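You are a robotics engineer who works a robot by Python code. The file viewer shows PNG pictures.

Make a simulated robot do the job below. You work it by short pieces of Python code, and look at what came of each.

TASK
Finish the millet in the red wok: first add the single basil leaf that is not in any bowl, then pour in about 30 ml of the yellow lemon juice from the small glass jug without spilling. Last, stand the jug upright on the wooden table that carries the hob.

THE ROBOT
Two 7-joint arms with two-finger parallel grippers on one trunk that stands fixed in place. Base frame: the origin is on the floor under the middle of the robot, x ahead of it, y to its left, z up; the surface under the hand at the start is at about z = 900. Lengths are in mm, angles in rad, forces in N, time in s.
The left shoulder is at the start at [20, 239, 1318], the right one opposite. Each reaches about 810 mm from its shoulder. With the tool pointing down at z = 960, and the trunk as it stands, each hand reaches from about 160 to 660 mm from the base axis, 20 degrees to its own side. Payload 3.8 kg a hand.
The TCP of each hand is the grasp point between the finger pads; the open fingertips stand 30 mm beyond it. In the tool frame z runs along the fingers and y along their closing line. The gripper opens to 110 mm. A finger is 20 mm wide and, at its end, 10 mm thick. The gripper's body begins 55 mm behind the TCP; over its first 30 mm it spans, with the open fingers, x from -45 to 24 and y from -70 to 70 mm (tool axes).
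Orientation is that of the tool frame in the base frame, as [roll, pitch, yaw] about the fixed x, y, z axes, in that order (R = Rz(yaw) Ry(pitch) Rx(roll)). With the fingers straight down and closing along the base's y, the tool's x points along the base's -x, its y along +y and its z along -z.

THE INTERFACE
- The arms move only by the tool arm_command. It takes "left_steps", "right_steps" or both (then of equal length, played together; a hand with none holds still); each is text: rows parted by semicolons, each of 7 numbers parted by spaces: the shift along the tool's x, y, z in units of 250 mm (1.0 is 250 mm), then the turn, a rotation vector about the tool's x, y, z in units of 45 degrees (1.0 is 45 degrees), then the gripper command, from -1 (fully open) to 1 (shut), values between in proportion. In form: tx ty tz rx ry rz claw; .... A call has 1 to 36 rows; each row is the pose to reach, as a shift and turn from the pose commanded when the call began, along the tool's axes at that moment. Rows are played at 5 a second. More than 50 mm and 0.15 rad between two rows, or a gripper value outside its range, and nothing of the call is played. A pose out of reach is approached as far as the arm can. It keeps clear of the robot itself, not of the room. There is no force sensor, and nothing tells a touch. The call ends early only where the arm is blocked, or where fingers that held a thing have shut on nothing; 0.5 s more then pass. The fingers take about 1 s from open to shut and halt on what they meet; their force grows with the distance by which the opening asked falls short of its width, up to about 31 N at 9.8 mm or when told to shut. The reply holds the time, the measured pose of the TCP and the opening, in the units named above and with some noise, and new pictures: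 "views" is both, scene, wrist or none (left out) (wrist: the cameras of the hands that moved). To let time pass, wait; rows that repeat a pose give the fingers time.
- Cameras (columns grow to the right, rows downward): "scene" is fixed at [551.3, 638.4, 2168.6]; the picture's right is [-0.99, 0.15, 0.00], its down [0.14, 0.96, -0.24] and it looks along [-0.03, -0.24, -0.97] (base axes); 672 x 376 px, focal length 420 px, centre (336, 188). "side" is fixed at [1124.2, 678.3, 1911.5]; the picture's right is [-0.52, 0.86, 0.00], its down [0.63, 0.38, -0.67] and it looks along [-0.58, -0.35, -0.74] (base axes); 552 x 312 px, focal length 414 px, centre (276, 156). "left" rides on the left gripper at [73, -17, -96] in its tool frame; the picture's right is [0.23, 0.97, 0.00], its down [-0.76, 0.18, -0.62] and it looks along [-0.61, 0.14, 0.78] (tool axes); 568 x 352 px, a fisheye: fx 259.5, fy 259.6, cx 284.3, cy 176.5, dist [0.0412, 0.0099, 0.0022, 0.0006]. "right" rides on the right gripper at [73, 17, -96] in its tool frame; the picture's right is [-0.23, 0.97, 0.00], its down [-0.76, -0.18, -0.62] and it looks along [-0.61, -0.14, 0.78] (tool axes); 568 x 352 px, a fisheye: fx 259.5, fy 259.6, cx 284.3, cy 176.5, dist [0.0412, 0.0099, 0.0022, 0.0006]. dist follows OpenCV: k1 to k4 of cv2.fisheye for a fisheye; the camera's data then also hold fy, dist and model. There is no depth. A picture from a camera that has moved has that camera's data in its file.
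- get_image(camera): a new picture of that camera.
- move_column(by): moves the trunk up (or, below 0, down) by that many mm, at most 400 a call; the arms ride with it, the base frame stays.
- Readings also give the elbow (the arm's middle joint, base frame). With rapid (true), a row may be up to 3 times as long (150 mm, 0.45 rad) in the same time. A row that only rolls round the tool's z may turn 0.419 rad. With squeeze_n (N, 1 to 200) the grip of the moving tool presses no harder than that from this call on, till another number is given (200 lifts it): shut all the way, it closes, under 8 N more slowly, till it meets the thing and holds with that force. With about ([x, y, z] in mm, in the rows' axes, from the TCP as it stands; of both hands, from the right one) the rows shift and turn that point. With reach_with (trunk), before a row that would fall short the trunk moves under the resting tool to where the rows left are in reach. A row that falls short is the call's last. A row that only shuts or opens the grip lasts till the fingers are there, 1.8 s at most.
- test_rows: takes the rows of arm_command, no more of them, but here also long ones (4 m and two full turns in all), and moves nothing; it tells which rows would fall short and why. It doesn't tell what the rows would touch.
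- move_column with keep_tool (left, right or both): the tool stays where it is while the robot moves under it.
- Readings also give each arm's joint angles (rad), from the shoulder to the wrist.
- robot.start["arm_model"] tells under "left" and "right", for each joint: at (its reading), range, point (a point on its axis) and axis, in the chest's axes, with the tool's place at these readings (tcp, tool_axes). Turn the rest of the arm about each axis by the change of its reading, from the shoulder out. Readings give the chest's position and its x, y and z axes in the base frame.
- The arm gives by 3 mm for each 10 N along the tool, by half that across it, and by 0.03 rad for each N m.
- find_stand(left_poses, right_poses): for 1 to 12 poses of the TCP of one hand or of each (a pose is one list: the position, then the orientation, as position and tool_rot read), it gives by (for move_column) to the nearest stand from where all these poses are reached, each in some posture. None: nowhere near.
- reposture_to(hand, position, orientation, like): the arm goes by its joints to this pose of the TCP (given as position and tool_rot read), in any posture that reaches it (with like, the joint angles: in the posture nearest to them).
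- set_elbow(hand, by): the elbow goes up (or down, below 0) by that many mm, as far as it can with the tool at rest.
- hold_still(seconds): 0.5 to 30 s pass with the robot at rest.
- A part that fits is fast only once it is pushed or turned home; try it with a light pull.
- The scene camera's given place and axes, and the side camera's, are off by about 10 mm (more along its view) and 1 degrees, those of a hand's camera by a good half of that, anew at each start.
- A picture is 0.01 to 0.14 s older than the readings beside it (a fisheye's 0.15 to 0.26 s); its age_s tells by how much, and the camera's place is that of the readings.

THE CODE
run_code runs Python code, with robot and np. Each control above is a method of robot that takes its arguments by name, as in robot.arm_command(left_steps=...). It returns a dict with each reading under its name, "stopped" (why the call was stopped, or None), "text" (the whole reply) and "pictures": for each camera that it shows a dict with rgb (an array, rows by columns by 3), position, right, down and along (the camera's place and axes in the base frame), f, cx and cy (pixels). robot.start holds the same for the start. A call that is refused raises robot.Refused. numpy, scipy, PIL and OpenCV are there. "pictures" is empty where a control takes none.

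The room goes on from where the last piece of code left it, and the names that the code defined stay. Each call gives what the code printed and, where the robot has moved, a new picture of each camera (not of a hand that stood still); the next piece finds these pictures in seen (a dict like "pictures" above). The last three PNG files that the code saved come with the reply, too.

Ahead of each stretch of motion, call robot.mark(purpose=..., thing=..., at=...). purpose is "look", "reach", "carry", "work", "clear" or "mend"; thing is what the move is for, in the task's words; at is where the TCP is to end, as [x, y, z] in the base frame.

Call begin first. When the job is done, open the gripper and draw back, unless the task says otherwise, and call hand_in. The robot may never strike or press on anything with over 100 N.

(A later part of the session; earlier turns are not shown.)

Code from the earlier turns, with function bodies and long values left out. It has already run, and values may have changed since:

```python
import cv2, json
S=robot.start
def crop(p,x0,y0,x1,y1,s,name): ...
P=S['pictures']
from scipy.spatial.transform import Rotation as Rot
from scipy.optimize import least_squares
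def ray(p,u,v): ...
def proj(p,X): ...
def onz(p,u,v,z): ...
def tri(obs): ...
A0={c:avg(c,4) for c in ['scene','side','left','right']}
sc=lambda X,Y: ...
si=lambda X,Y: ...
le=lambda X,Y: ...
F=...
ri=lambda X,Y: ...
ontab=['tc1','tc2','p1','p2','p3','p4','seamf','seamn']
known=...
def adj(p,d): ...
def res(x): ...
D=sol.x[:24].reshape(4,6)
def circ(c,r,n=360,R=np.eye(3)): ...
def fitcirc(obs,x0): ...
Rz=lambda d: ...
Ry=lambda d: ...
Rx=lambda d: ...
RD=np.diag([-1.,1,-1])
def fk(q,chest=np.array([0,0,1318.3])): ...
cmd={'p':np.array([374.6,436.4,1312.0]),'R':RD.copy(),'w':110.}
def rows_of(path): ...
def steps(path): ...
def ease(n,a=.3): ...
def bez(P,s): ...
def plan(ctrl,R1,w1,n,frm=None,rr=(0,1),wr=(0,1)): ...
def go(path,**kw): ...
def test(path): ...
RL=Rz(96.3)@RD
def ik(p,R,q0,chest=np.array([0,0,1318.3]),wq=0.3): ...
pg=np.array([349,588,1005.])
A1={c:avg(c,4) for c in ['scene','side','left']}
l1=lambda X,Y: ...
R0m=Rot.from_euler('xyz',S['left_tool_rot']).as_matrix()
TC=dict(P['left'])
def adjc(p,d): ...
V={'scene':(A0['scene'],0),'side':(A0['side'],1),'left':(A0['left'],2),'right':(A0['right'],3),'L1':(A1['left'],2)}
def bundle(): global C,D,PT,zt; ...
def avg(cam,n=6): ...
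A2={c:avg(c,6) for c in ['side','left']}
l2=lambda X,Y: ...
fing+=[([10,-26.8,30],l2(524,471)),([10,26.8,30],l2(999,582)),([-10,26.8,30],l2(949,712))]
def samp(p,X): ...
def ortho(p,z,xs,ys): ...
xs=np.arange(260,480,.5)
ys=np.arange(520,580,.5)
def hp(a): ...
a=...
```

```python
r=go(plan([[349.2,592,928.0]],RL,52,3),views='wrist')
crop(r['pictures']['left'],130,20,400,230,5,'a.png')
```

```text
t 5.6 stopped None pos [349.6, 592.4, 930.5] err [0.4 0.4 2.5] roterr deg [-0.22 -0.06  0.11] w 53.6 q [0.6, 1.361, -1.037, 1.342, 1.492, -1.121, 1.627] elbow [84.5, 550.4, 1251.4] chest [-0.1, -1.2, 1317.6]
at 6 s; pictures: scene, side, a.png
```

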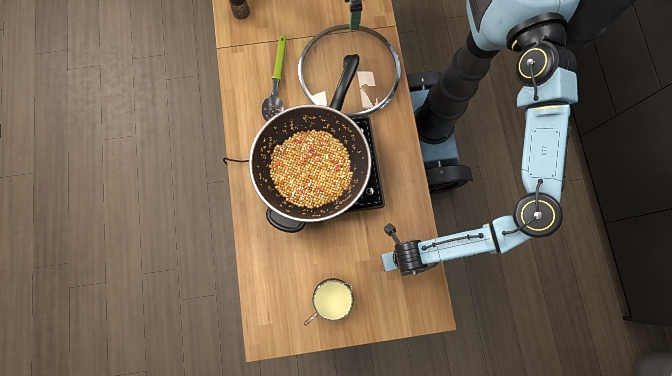

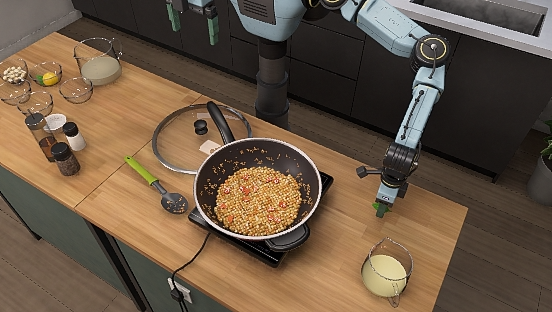

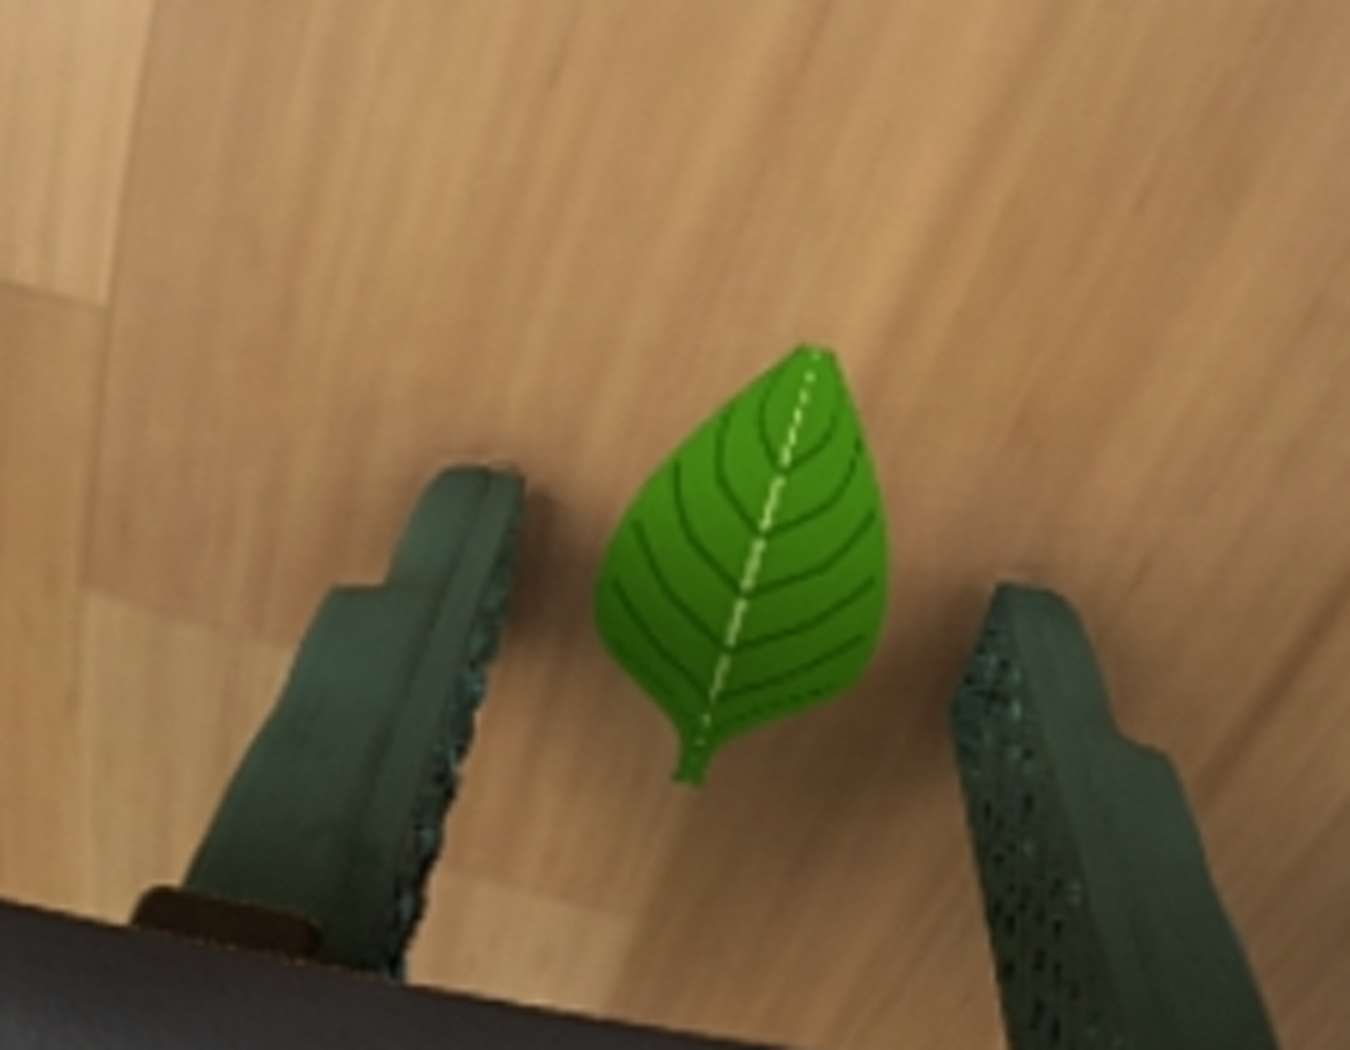

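```python
from scipy.ndimage import map_coordinates
A3=avg('left',6);print(A3['position'],A2['left']['position'],A1['left']['position'])
def rays(p,U,Vv):
    x=(U-p['cx'])/p['f'];y=(Vv-p['cy'])/p['fy'];td=np.hypot(x,y);th=td.copy();k=p['dist']
    for _ in range(20):th=td/(1+k[0]*th**2+k[1]*th**4+k[2]*th**6+k[3]*th**8)
    s=np.sin(th)/np.maximum(td,1e-9)
    return np.outer(x*s,p['right'])+np.outer(y*s,p['down'])+np.outer(np.cos(th),p['along'])
def hpi(p,s1=0.8,s2=4):
    g=np.log(p['rgb'].mean(2).astype(np.float32)+5);return cv2.GaussianBlur(g,(0,0),s1)-cv2.GaussianBlur(g,(0,0),s2)
def wood(p):
    a=p['rgb'];m=(a[...,0]>110)&(a[...,0]>a[...,1]*1.15)&(a[...,1]>a[...,2]*1.2)
    return cv2.erode(m.astype(np.uint8),np.ones((19,19),np.uint8))>0
T=adjc(TC,D[2])
def relmove(pa,pb,h,x0,sa=1,sb=1):
    m=wood(pa);vv,uu=np.nonzero(m);vv=vv[::3];uu=uu[::3]
    d=rays(T,uu+.5,vv+.5);X=T['position']+d*((h-T['position'][2])/d[:,2])[:,None]
    uv=proj(T,X+x0[:3]).astype(int);mb=wood(pb);ok=(uv[:,1]>4)&(uv[:,0]>4)&(uv[:,0]<560)&(vv>4);ok[ok]&=mb[uv[ok,1],uv[ok,0]]
    X=X[ok];uu=uu[ok];vv=vv[ok];x=np.array(x0,float)
    for k in[2,1]:
        ga=hpi(pa,.8*k*sa,3*k*sa)[vv,uu];gb=hpi(pb,.8*k*sb,3*k*sb).astype(float)
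        def f(x):
            uv=proj(T,X@Rot.from_rotvec(x[3:]).as_matrix().T+x[:3])-.5
            return map_coordinates(gb,[uv[:,1],uv[:,0]],order=1)-ga
        s=least_squares(f,x,x_scale=[1,1,1,.005,.005,.005],loss='soft_l1',f_scale=.005);x=s.x
    return x.round(4),np.std(s.fun)/np.std(ga)
print(relmove(A2['left'],A3,35,np.array([0,0,-4,0,0,0.])))
for h in[31,35]:print(h,relmove(A3,V['L1'][0],h,np.array([-4,0,76,0,0,0.]),1.5,1))
```

```text
[ 374.   522.  1025.4] [ 373.9  521.9 1028.9] [ 374.5  519.4 1100.6]
(array([-0.3295,  0.4439, -4.4008, -0.0012,  0.0008,  0.0003]), np.float64(0.24911225714804905))
31 (array([-2.2013, -0.441 , 79.1136, -0.0087,  0.0033, -0.016 ]), np.float64(0.2753853315012405))
35 (array([-2.2884, -0.515 , 81.547 , -0.0087,  0.0033, -0.016 ]), np.float64(0.2750092294512855))
at 6 s; pictures: none, as the robot has not moved
```

```python
r=go([(cmd['p']+[0,0,0.5],RL,40),(cmd['p']+[0,0,0.5],RL,0)],squeeze_n=5,views='wrist')
crop(r['pictures']['left'],130,20,400,230,5,'a.png')
```

```text
t 8.9 stopped None pos [349.3, 592.0, 930.5] err [0.1 0.  2. ] roterr deg [ 0.   -0.03  0.16] w 1.9 q [0.599, 1.363, -1.038, 1.347, 1.487, -1.119, 1.634] elbow [82.8, 550.3, 1250.4] chest [-0.1, -0.9, 1317.6]
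at 9 s; pictures: scene, left, side, a.png
```

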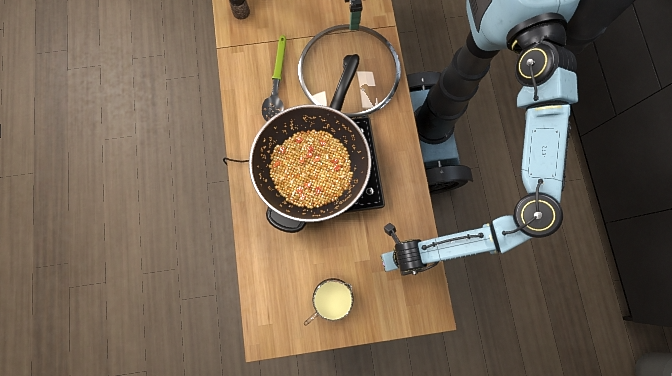

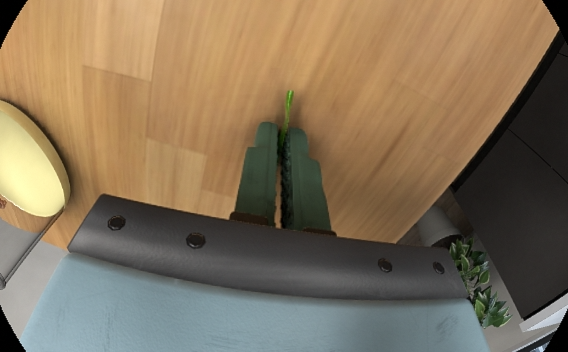

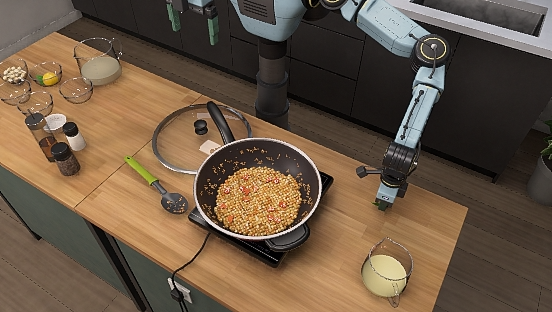

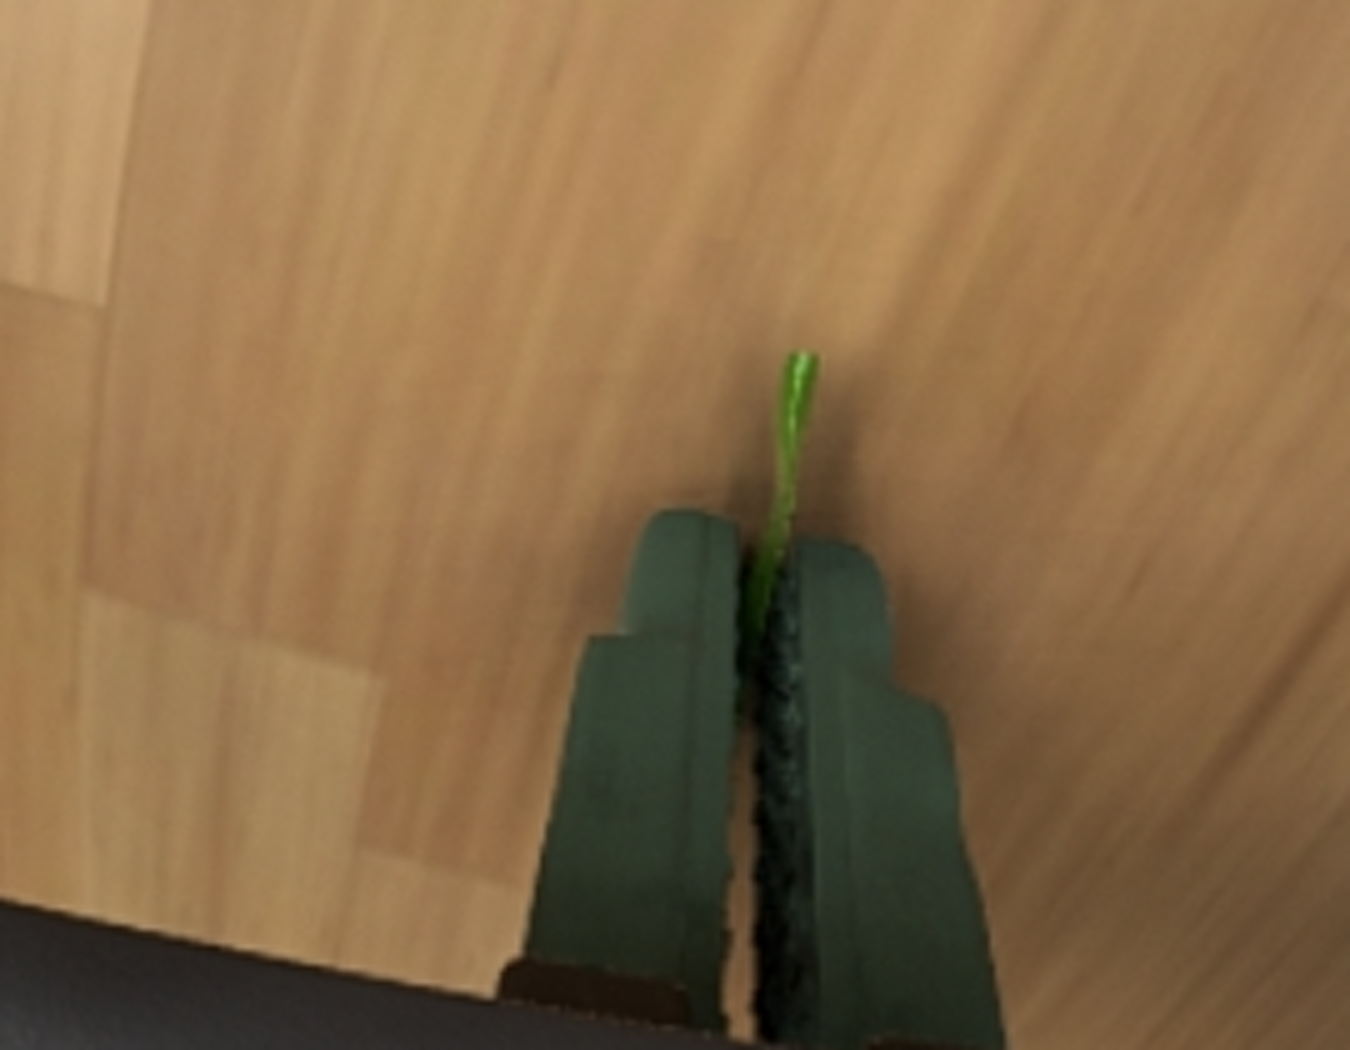

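```python
WOK=np.array([559.6,298.1,1052.]);RW=168
RLw=Rz(45)@Ry(-8)@RD
p2=plan([[349,592,1130],[420,500,1190],[530,325,1170],[535,320,1048]],RLw,0,20,rr=(.1,.95))
for p,R,w in p2:
    tip=p+30*R[:,2];d=np.hypot(*(tip[:2]-WOK[:2]));print(p.round(0),round(np.hypot(d-RW,tip[2]-WOK[2])))
tt=robot.test_rows(left_steps=rows_of(p2))['text'];print(steps(p2),tt)
if 'every row' in tt and steps(p2)[0]<49:
    robot.mark(purpose='carry',thing='basil leaf',at=[535,320,1048])
    r=go(p2)
```

```text
[349. 592. 930.] 246
[349. 592. 938.] 241
[350. 591. 959.] 228
[352. 588. 991.] 210
[ 358.  581. 1028.] 187
[ 367.  567. 1065.] 164
[ 380.  549. 1095.] 142
[ 396.  527. 1118.] 120
[ 414.  501. 1135.] 98
[ 433.  473. 1145.] 80
[ 452.  444. 1149.] 68
[ 472.  415. 1147.] 68
[ 491.  387. 1139.] 79
[ 507.  361. 1125.] 96
[ 521.  341. 1106.] 112
[ 529.  328. 1084.] 125
[ 533.  322. 1066.] 133
[ 535.  320. 1054.] 137
[ 535.  320. 1049.] 139
[ 535.  320. 1048.] 139
(np.float64(39.99833604055139), 0.07608795165646054) every row is in reach
t 13.3 stopped None pos [535.9, 320.2, 1047.9] err [ 0.9  0.2 -0.1] roterr deg [ 0.24 -0.03 -0.25] w 2.0 q [1.096, 0.75, -1.072, 1.433, 1.068, -1.648, 1.347] elbow [254.0, 441.5, 1215.3] chest [-0.8, 0.2, 1318.4]
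at 13 s; pictures: scene, left, side
```

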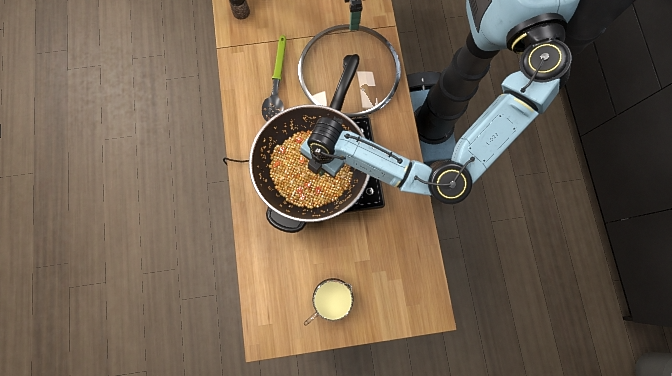

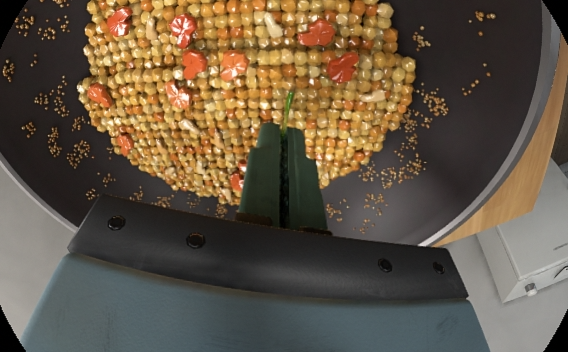

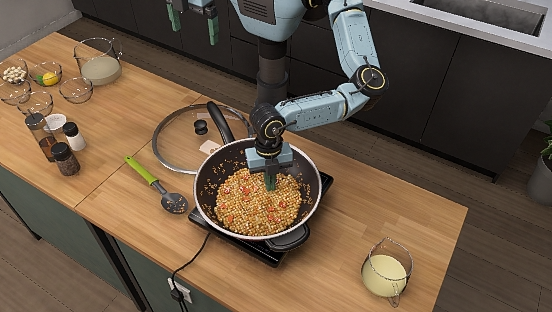

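```python
robot.mark(purpose='clear',thing='basil leaf',at=[535,320,1048])
r=go([(cmd['p'],cmd['R'],40)],squeeze_n=200)
```

```text
t 14.1 stopped None pos [535.8, 320.3, 1047.7] err [ 0.8  0.3 -0.3] roterr deg [ 0.16  0.05 -0.25] w 40.0 q [1.096, 0.75, -1.07, 1.435, 1.07, -1.648, 1.347] elbow [254.0, 441.5, 1215.3] chest [-0.8, 0.2, 1318.3]
at 14 s; pictures: scene, left, side
```

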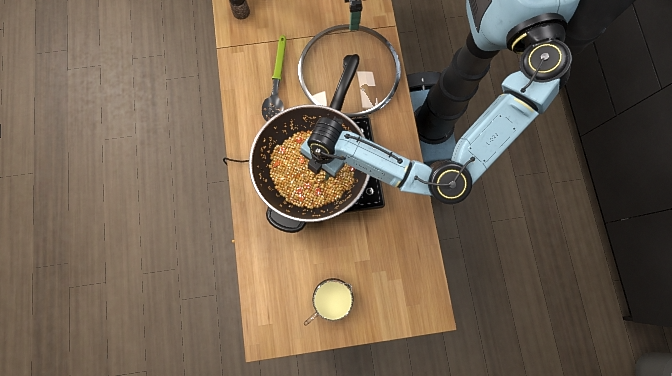

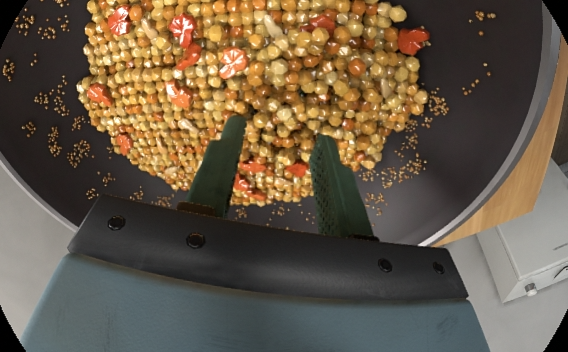

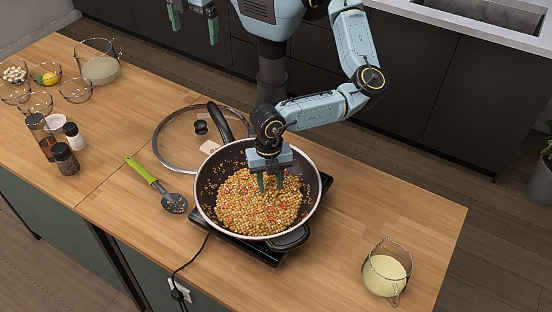

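```python
prev=dict(seen)
A4={c:avg(c,4) for c in ['scene','side','left','right']}
crop(A4['left'],60,0,460,230,4,'a.png')
def diffim(a,b):
    return np.clip(np.abs(a['rgb']*(b['rgb'].mean()/a['rgb'].mean())-b['rgb'])*4,0,255)
crop(np.vstack([A4['scene']['rgb'],diffim(A4['scene'],A0['scene'])]),0,0,672,752,2,'b.png')
crop(A4['right'],340,0,568,200,6,'c.png')
```

```text
at 22 s; pictures: a.png, b.png, c.png
```

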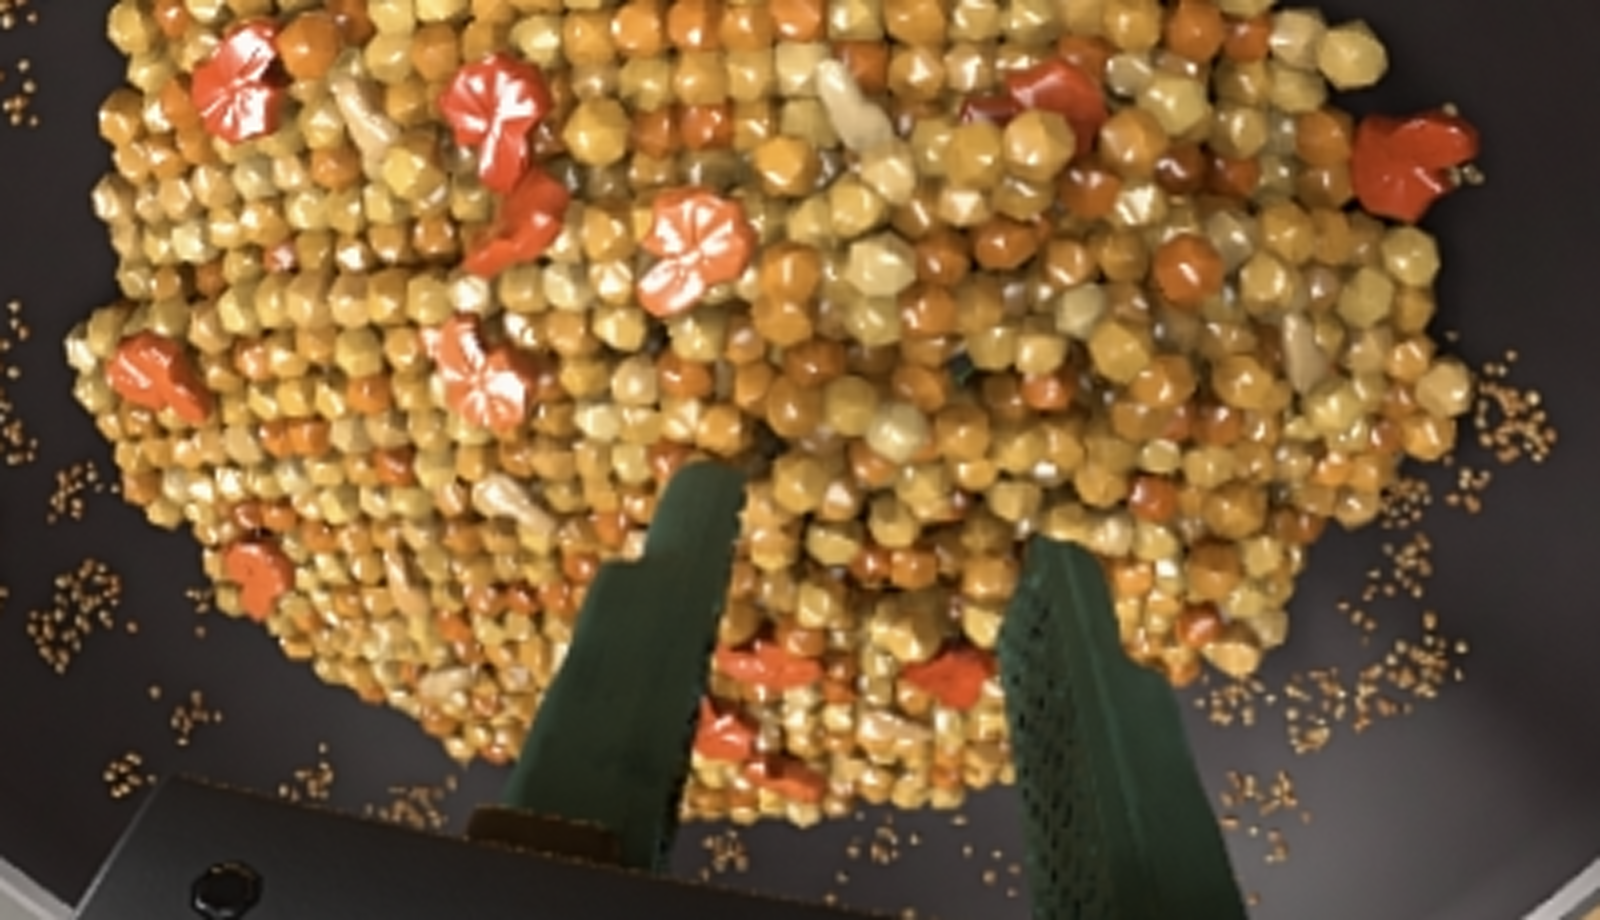

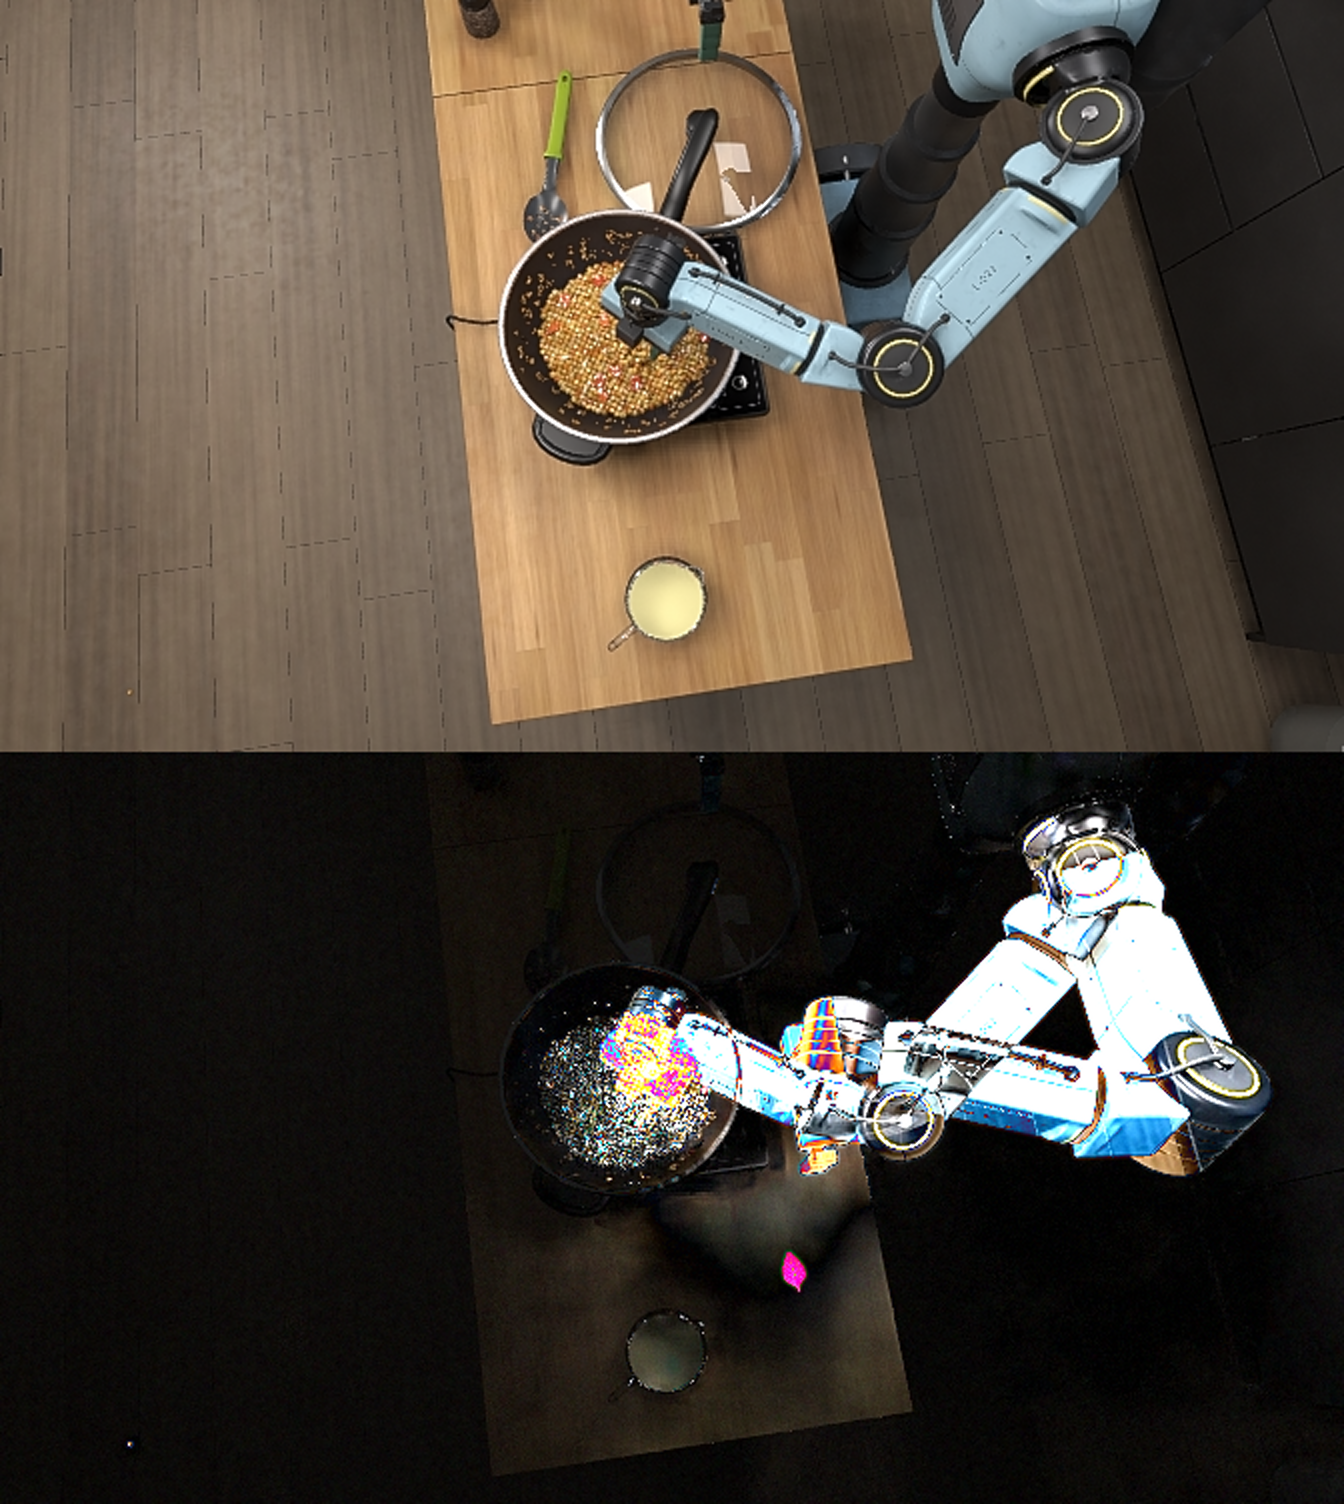

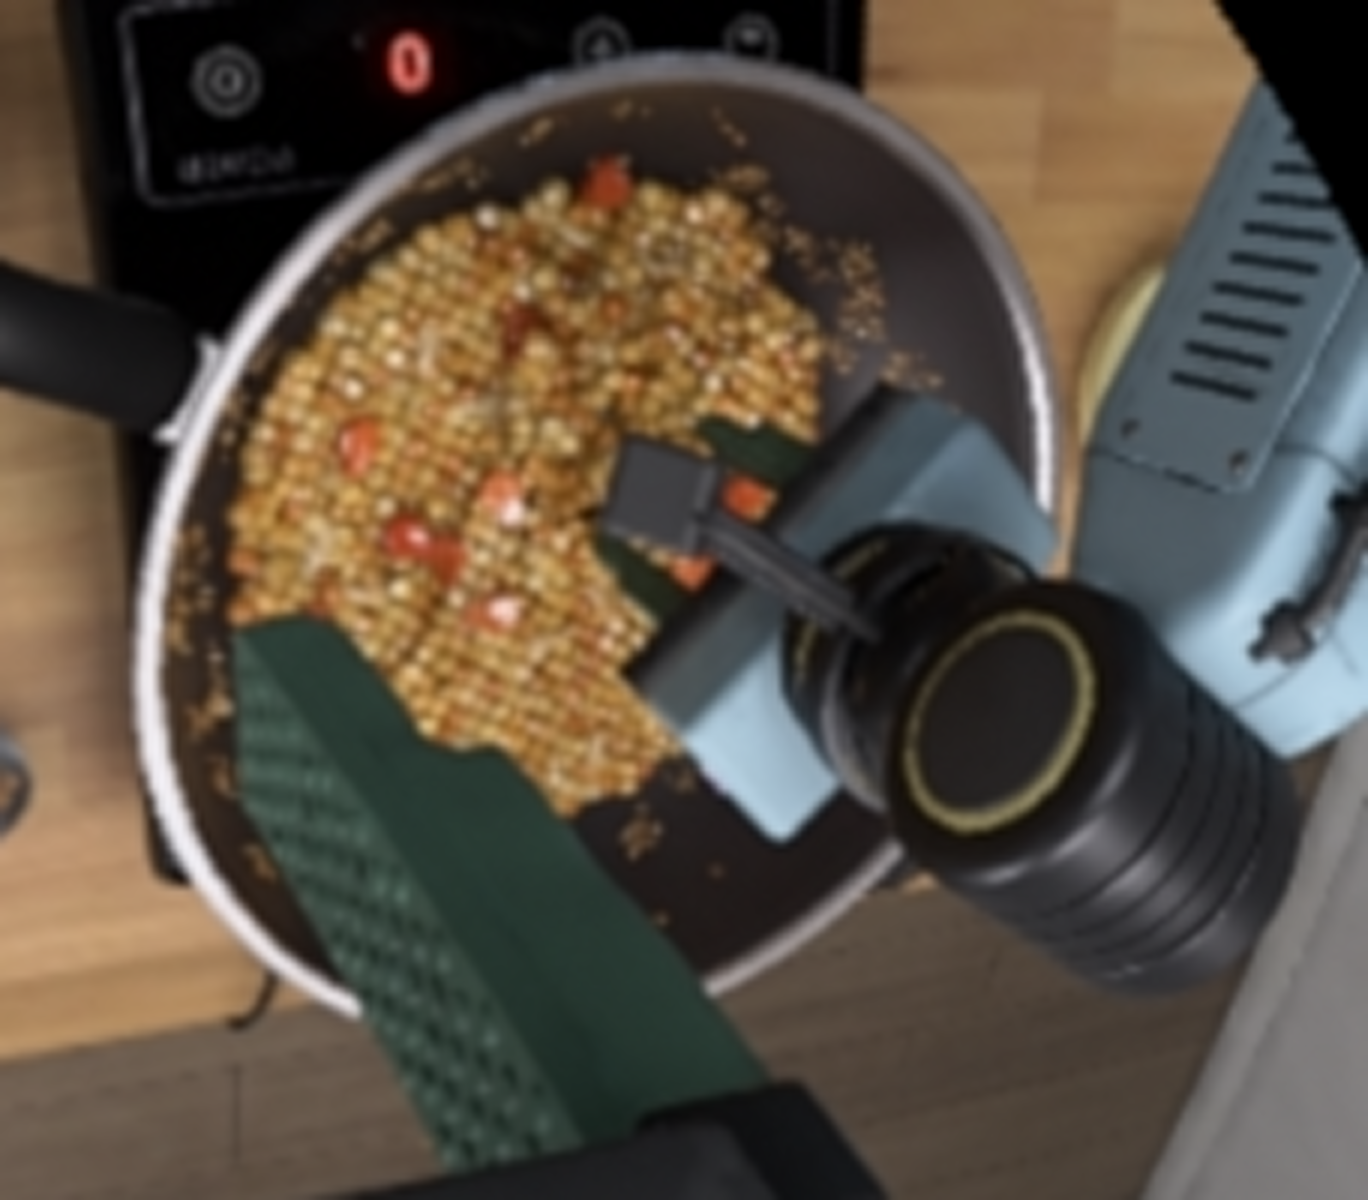

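```python
a=A4['left']['rgb']
crop(np.hstack([255*(a[60:140,235:335]/255)**.6,255*(prev['left']['rgb'][60:140,235:335]/255)**.6]),0,0,200,80,9,'a.png')
print(a[89:96,298:304].round(0).astype(int).tolist())
crop(np.vstack([A4['side']['rgb'],diffim(A4['side'],A0['side'])]),0,0,552,624,2,'b.png')
crop(np.vstack([A4['right']['rgb'],diffim(A4['right'],A0['right'])]),0,0,568,704,2,'c.png')
L4=adjc(A4['left'],D[2]);print([onz(L4,300.5,92,z).round(0) for z in(965,975,985)])
```

```text
[[[70, 53, 33], [53, 42, 28], [43, 34, 21], [49, 36, 16], [85, 66, 32], [134, 106, 57]], [[48, 36, 22], [49, 42, 32], [48, 42, 33], [48, 41, 26], [54, 42, 15], [112, 92, 50]], [[50, 40, 27], [51, 45, 36], [47, 44, 34], [48, 46, 31], [50, 44, 21], [86, 73, 38]], [[56, 46, 28], [49, 46, 32], [46, 48, 32], [50, 52, 33], [61, 60, 37], [50, 43, 15]], [[61, 50, 25], [51, 50, 28], [56, 59, 36], [63, 65, 41], [47, 45, 22], [31, 23, 3]], [[73, 61, 29], [70, 69, 41], [74, 75, 50], [45, 42, 20], [33, 24, 5], [31, 18, 1]], [[79, 63, 28], [68, 61, 32], [71, 65, 42], [38, 29, 9], [35, 22, 6], [36, 20, 4]]]
[array([524., 329., 965.]), array([522., 324., 975.]), array([519., 319., 985.])]
at 22 s; pictures: a.png, b.png, c.png
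```

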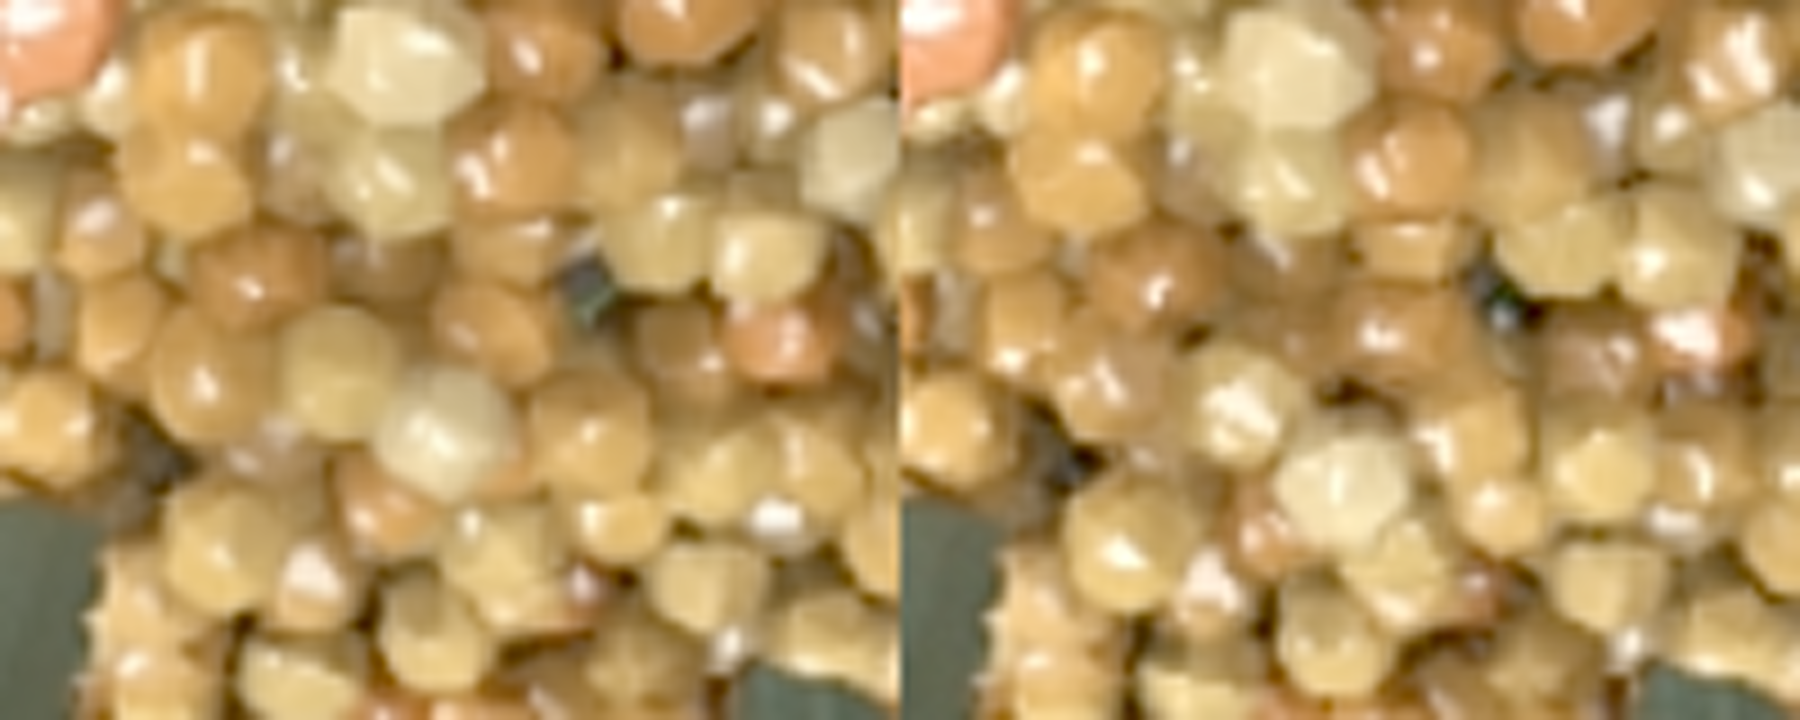

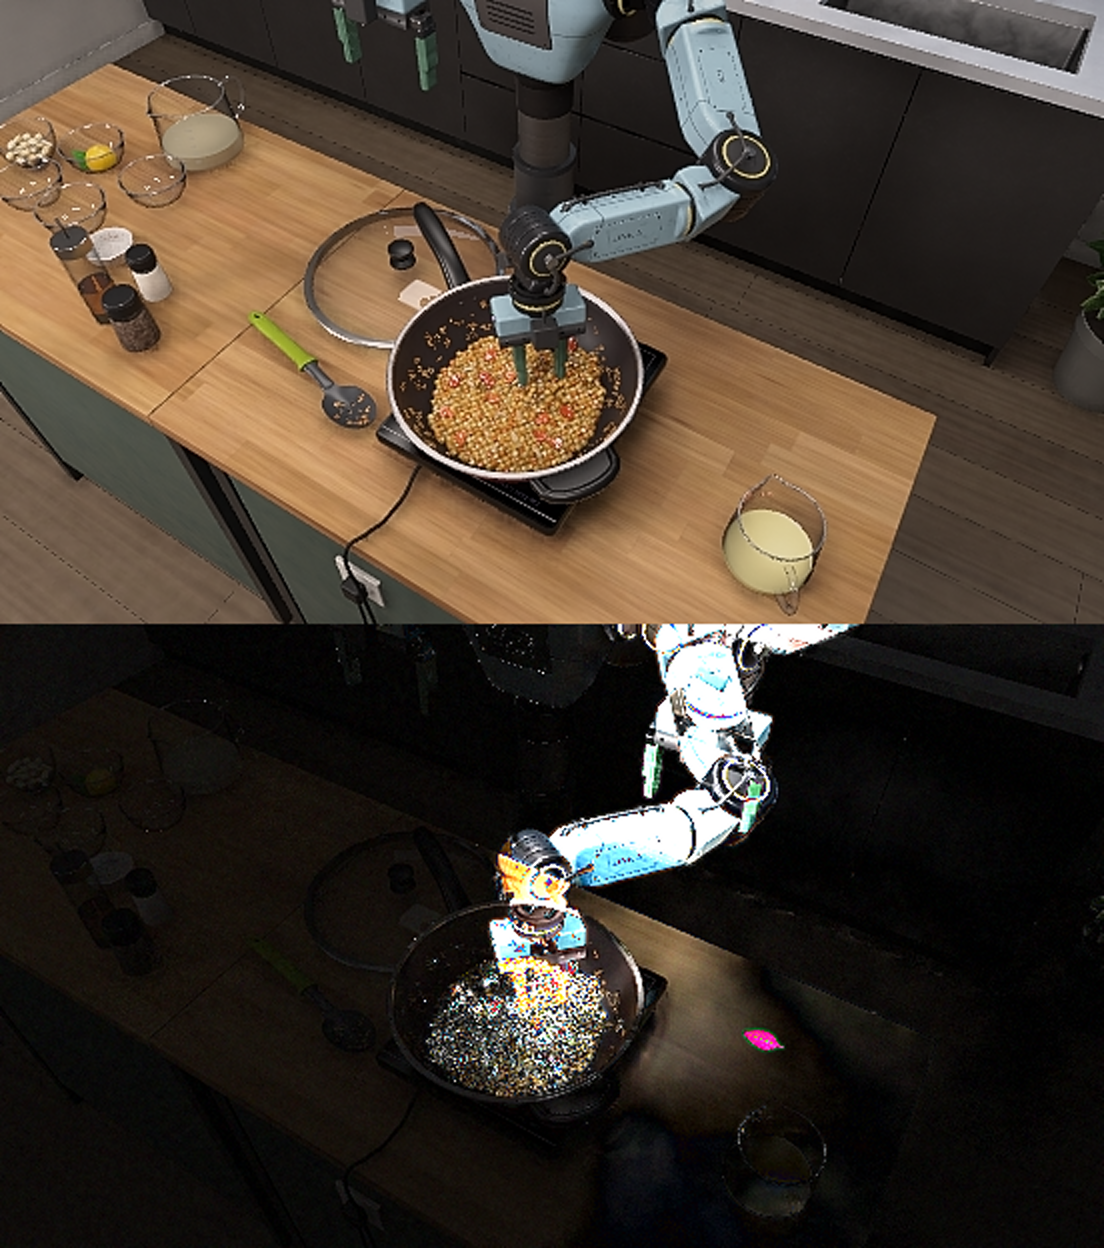

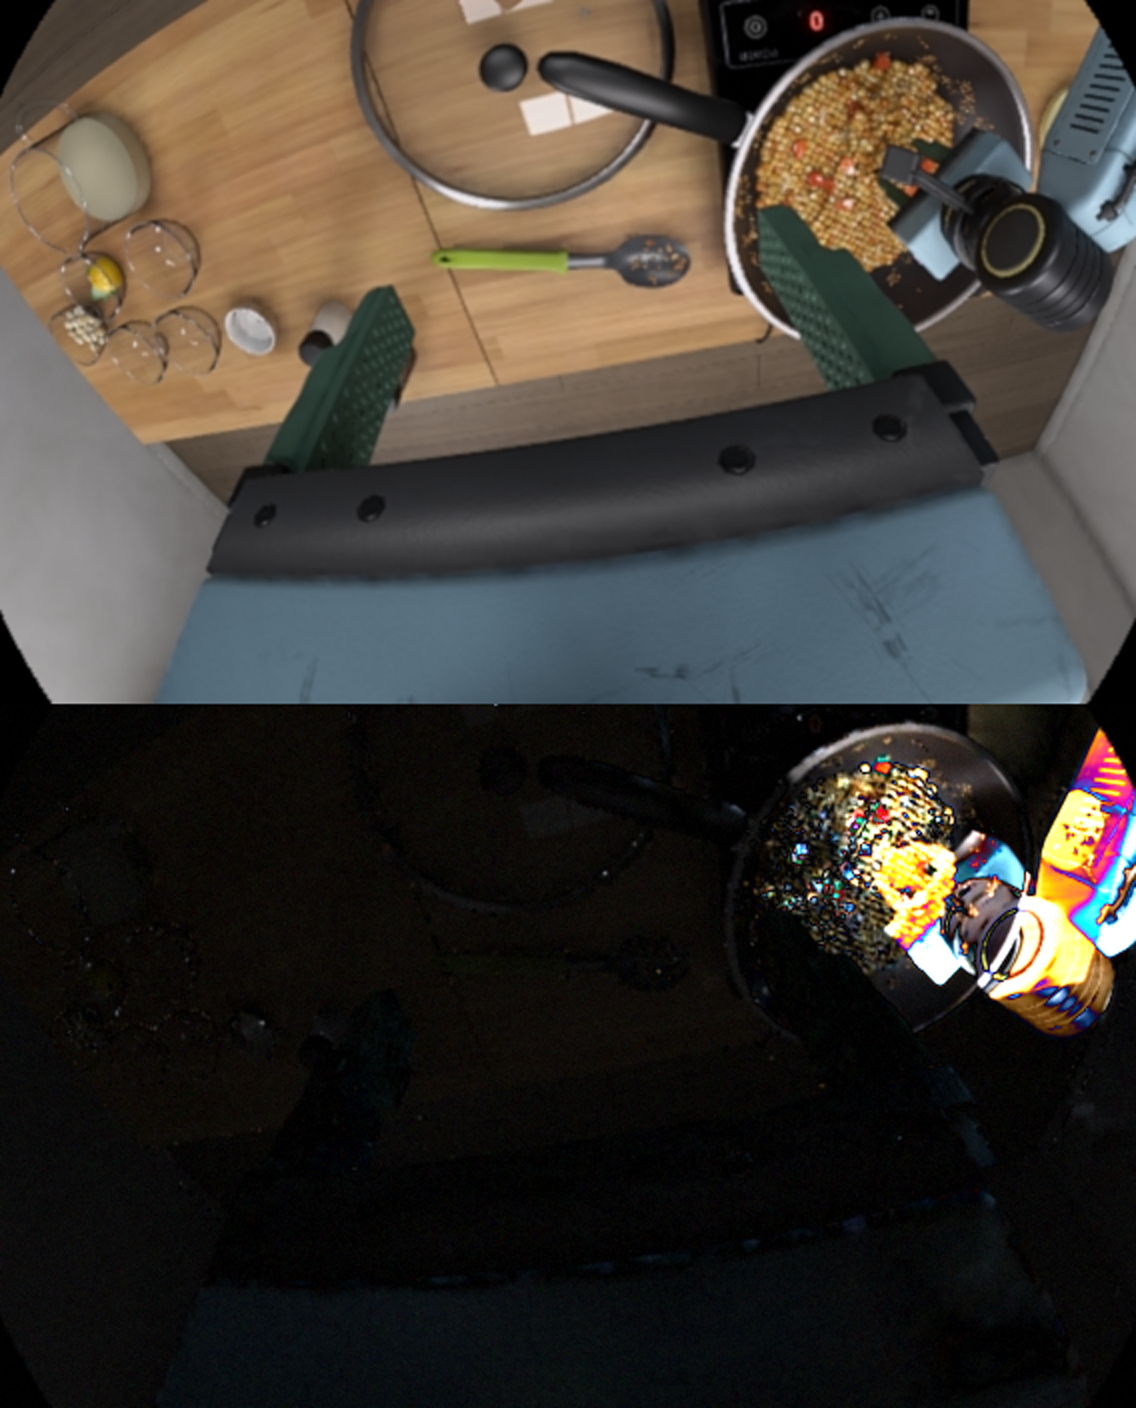

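```python
import inspect
V['L3']=(A3,2)
for k,q in dict(leaftip=(817,346),stem=(687,785),p1=(105,306),p4=(634,916),p5=(80,586)).items():F[k]['L3']=l2(*q)
bundle()
lb=lambda X,Y:(X/7,50+Y/7)
s14=lambda X,Y:(355+X/14,230+Y/14); l14=lambda X,Y:(330+X/14,112+Y/14); c16=lambda X,Y:(300+X/16,270+Y/16)
print('rim',fitcirc([(C['side'],[s14(*q) for q in[(203,370),(218,470),(295,595),(440,688),(560,706),(700,672),(795,555),(803,440),(740,300)]]),
(C['left'],[l14(*q) for q in[(250,790),(300,920),(430,997),(910,660),(850,530),(280,660)]]),
(C['L1'],[lb(*q) for q in[(10,480),(110,540),(437,1030),(420,1125),(330,1165),(180,1112),(60,1025)]])],[545,680,991,48]))
print('liq top',fitcirc([(C['side'],[s14(*q) for q in[(250,362),(350,345),(480,366),(590,428),(680,530),(720,630)]]),
(C['left'],[l14(*q) for q in[(300,728),(400,745),(765,520)]]),
(C['L1'],[lb(*q) for q in[(225,270),(203,380),(480,810),(600,829)]])],[552,674,940,55]))
print('liq bottom',fitcirc([(C['side'],[s14(*q) for q in[(150,800),(250,890),(380,935)]]),
(C['L1'],[lb(*q) for q in[(450,165),(560,225),(680,345),(760,490),(793,640)]])],[552,674,908,55]))
print('base',fitcirc([(C['scene'],[c16(*q) for q in[(195,480),(530,128),(863,470),(290,235),(700,175),(820,640)]]),
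(C['L1'],[lb(*q) for q in[(450,128),(560,165),(690,280),(790,440),(822,600)]])],[552,674,902,60]))
print('handle',[onz(C['scene'],*c16(*q),965).round(1) for q in[(68,878),(280,700),(258,672),(300,725),(75,830),(120,880)]])
crop(A3,0,85,100,290,5,'a.png')
crop(A0['right'],505,25,568,110,12,'b.png')
crop(A0['side'],65,28,130,92,14,'c.png')
```

```text
[[ 4.0973 -5.7741 14.6677 -0.0165  0.007   0.0003]
 [ 5.456   0.7239 11.7341 -0.0017  0.0064 -0.0037]
 [ 1.9055  1.0188 -2.9655  0.0003  0.0073 -0.007 ]
 [-1.6367  3.9622 -8.4431 -0.0022 -0.006   0.0019]] zt 897.3692466463607 1.2324622993791754 0.9665465312125516 59.86769501831117
{'leaftip': [352.9, 559.5, 900.6], 'stem': [347.0, 619.3, 899.1], 'tc1': [216.7, 808.3, 897.4], 'tc2': [817.5, 807.0, 897.3], 'p1': [427.7, 579.5, 897.4], 'p2': [473.4, 579.5, 897.4], 'p3': [388.1, 616.5, 897.3], 'p4': [346.3, 645.6, 897.3], 'hole': [596.4, -177.2, 905.4], 'seamf': [815.2, -180.7, 897.4], 'seamn': [214.0, -178.8, 897.4], 'spout': [496.6, 640.9, 986.9], 'zero': [403.1, 261.5, 959.6], 'pw': [402.5, 200.1, 959.9], 'minus': [401.7, 386.0, 962.0], 't1': [517.9, 226.5, 984.5], 't2': [550.0, 366.8, 993.0], 't3': [487.4, 310.4, 992.5], 'p5': [427.3, 616.6, 897.4]}
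[array([0.6, 0.5]), array([0.6, 0.3]), array([-0.3, -1. ]), array([-0.2,  0. ]), array([1.1, 1.7]), array([-0.9, -0.6]), array([-1.2,  0.1])]
rim (array([551.8, 674. , 987.7,  51.7]), array([-0.3, -0.4,  0. ,  0.2, -0.4, -0.1, -0.1,  0.2,  1.2,  0.6,  1.2,  1.4, -1.1, -2.1,  0.3, -1.2, -0.9,  0.7,  1.5,  2.1, -0.3, -2.5]))
liq top (array([550.5, 674.6, 910.5,  56.6]), array([ 1.5,  0.7,  0.4, -0.3, -0.9, -1.1,  3. ,  2.8, -0.2, -3.2, -3.3,  1.4, -0.8]))
liq bottom (array([552.4, 676.4, 916.5,  63.6]), array([ 1.8,  1.2, -2.1, -1.8, -0.5,  0.7,  0.8, -0. ]))
base (array([551.9, 674.3, 904.8,  60.2]), array([ 0.5,  0.7, -0.6,  0.6,  0.5, -1.1, -2.2, -0.7, -0.1,  1.3,  1. ]))
handle [array([639. , 725.9, 965. ]), array([599.6, 702.6, 965. ]), array([602.6, 697.5, 965. ]), array([596.8, 707.2, 965. ]), array([636.9, 718.4, 965. ]), array([630.4, 727.6, 965. ])]
at 22 s; pictures: a.png, b.png, c.png
```

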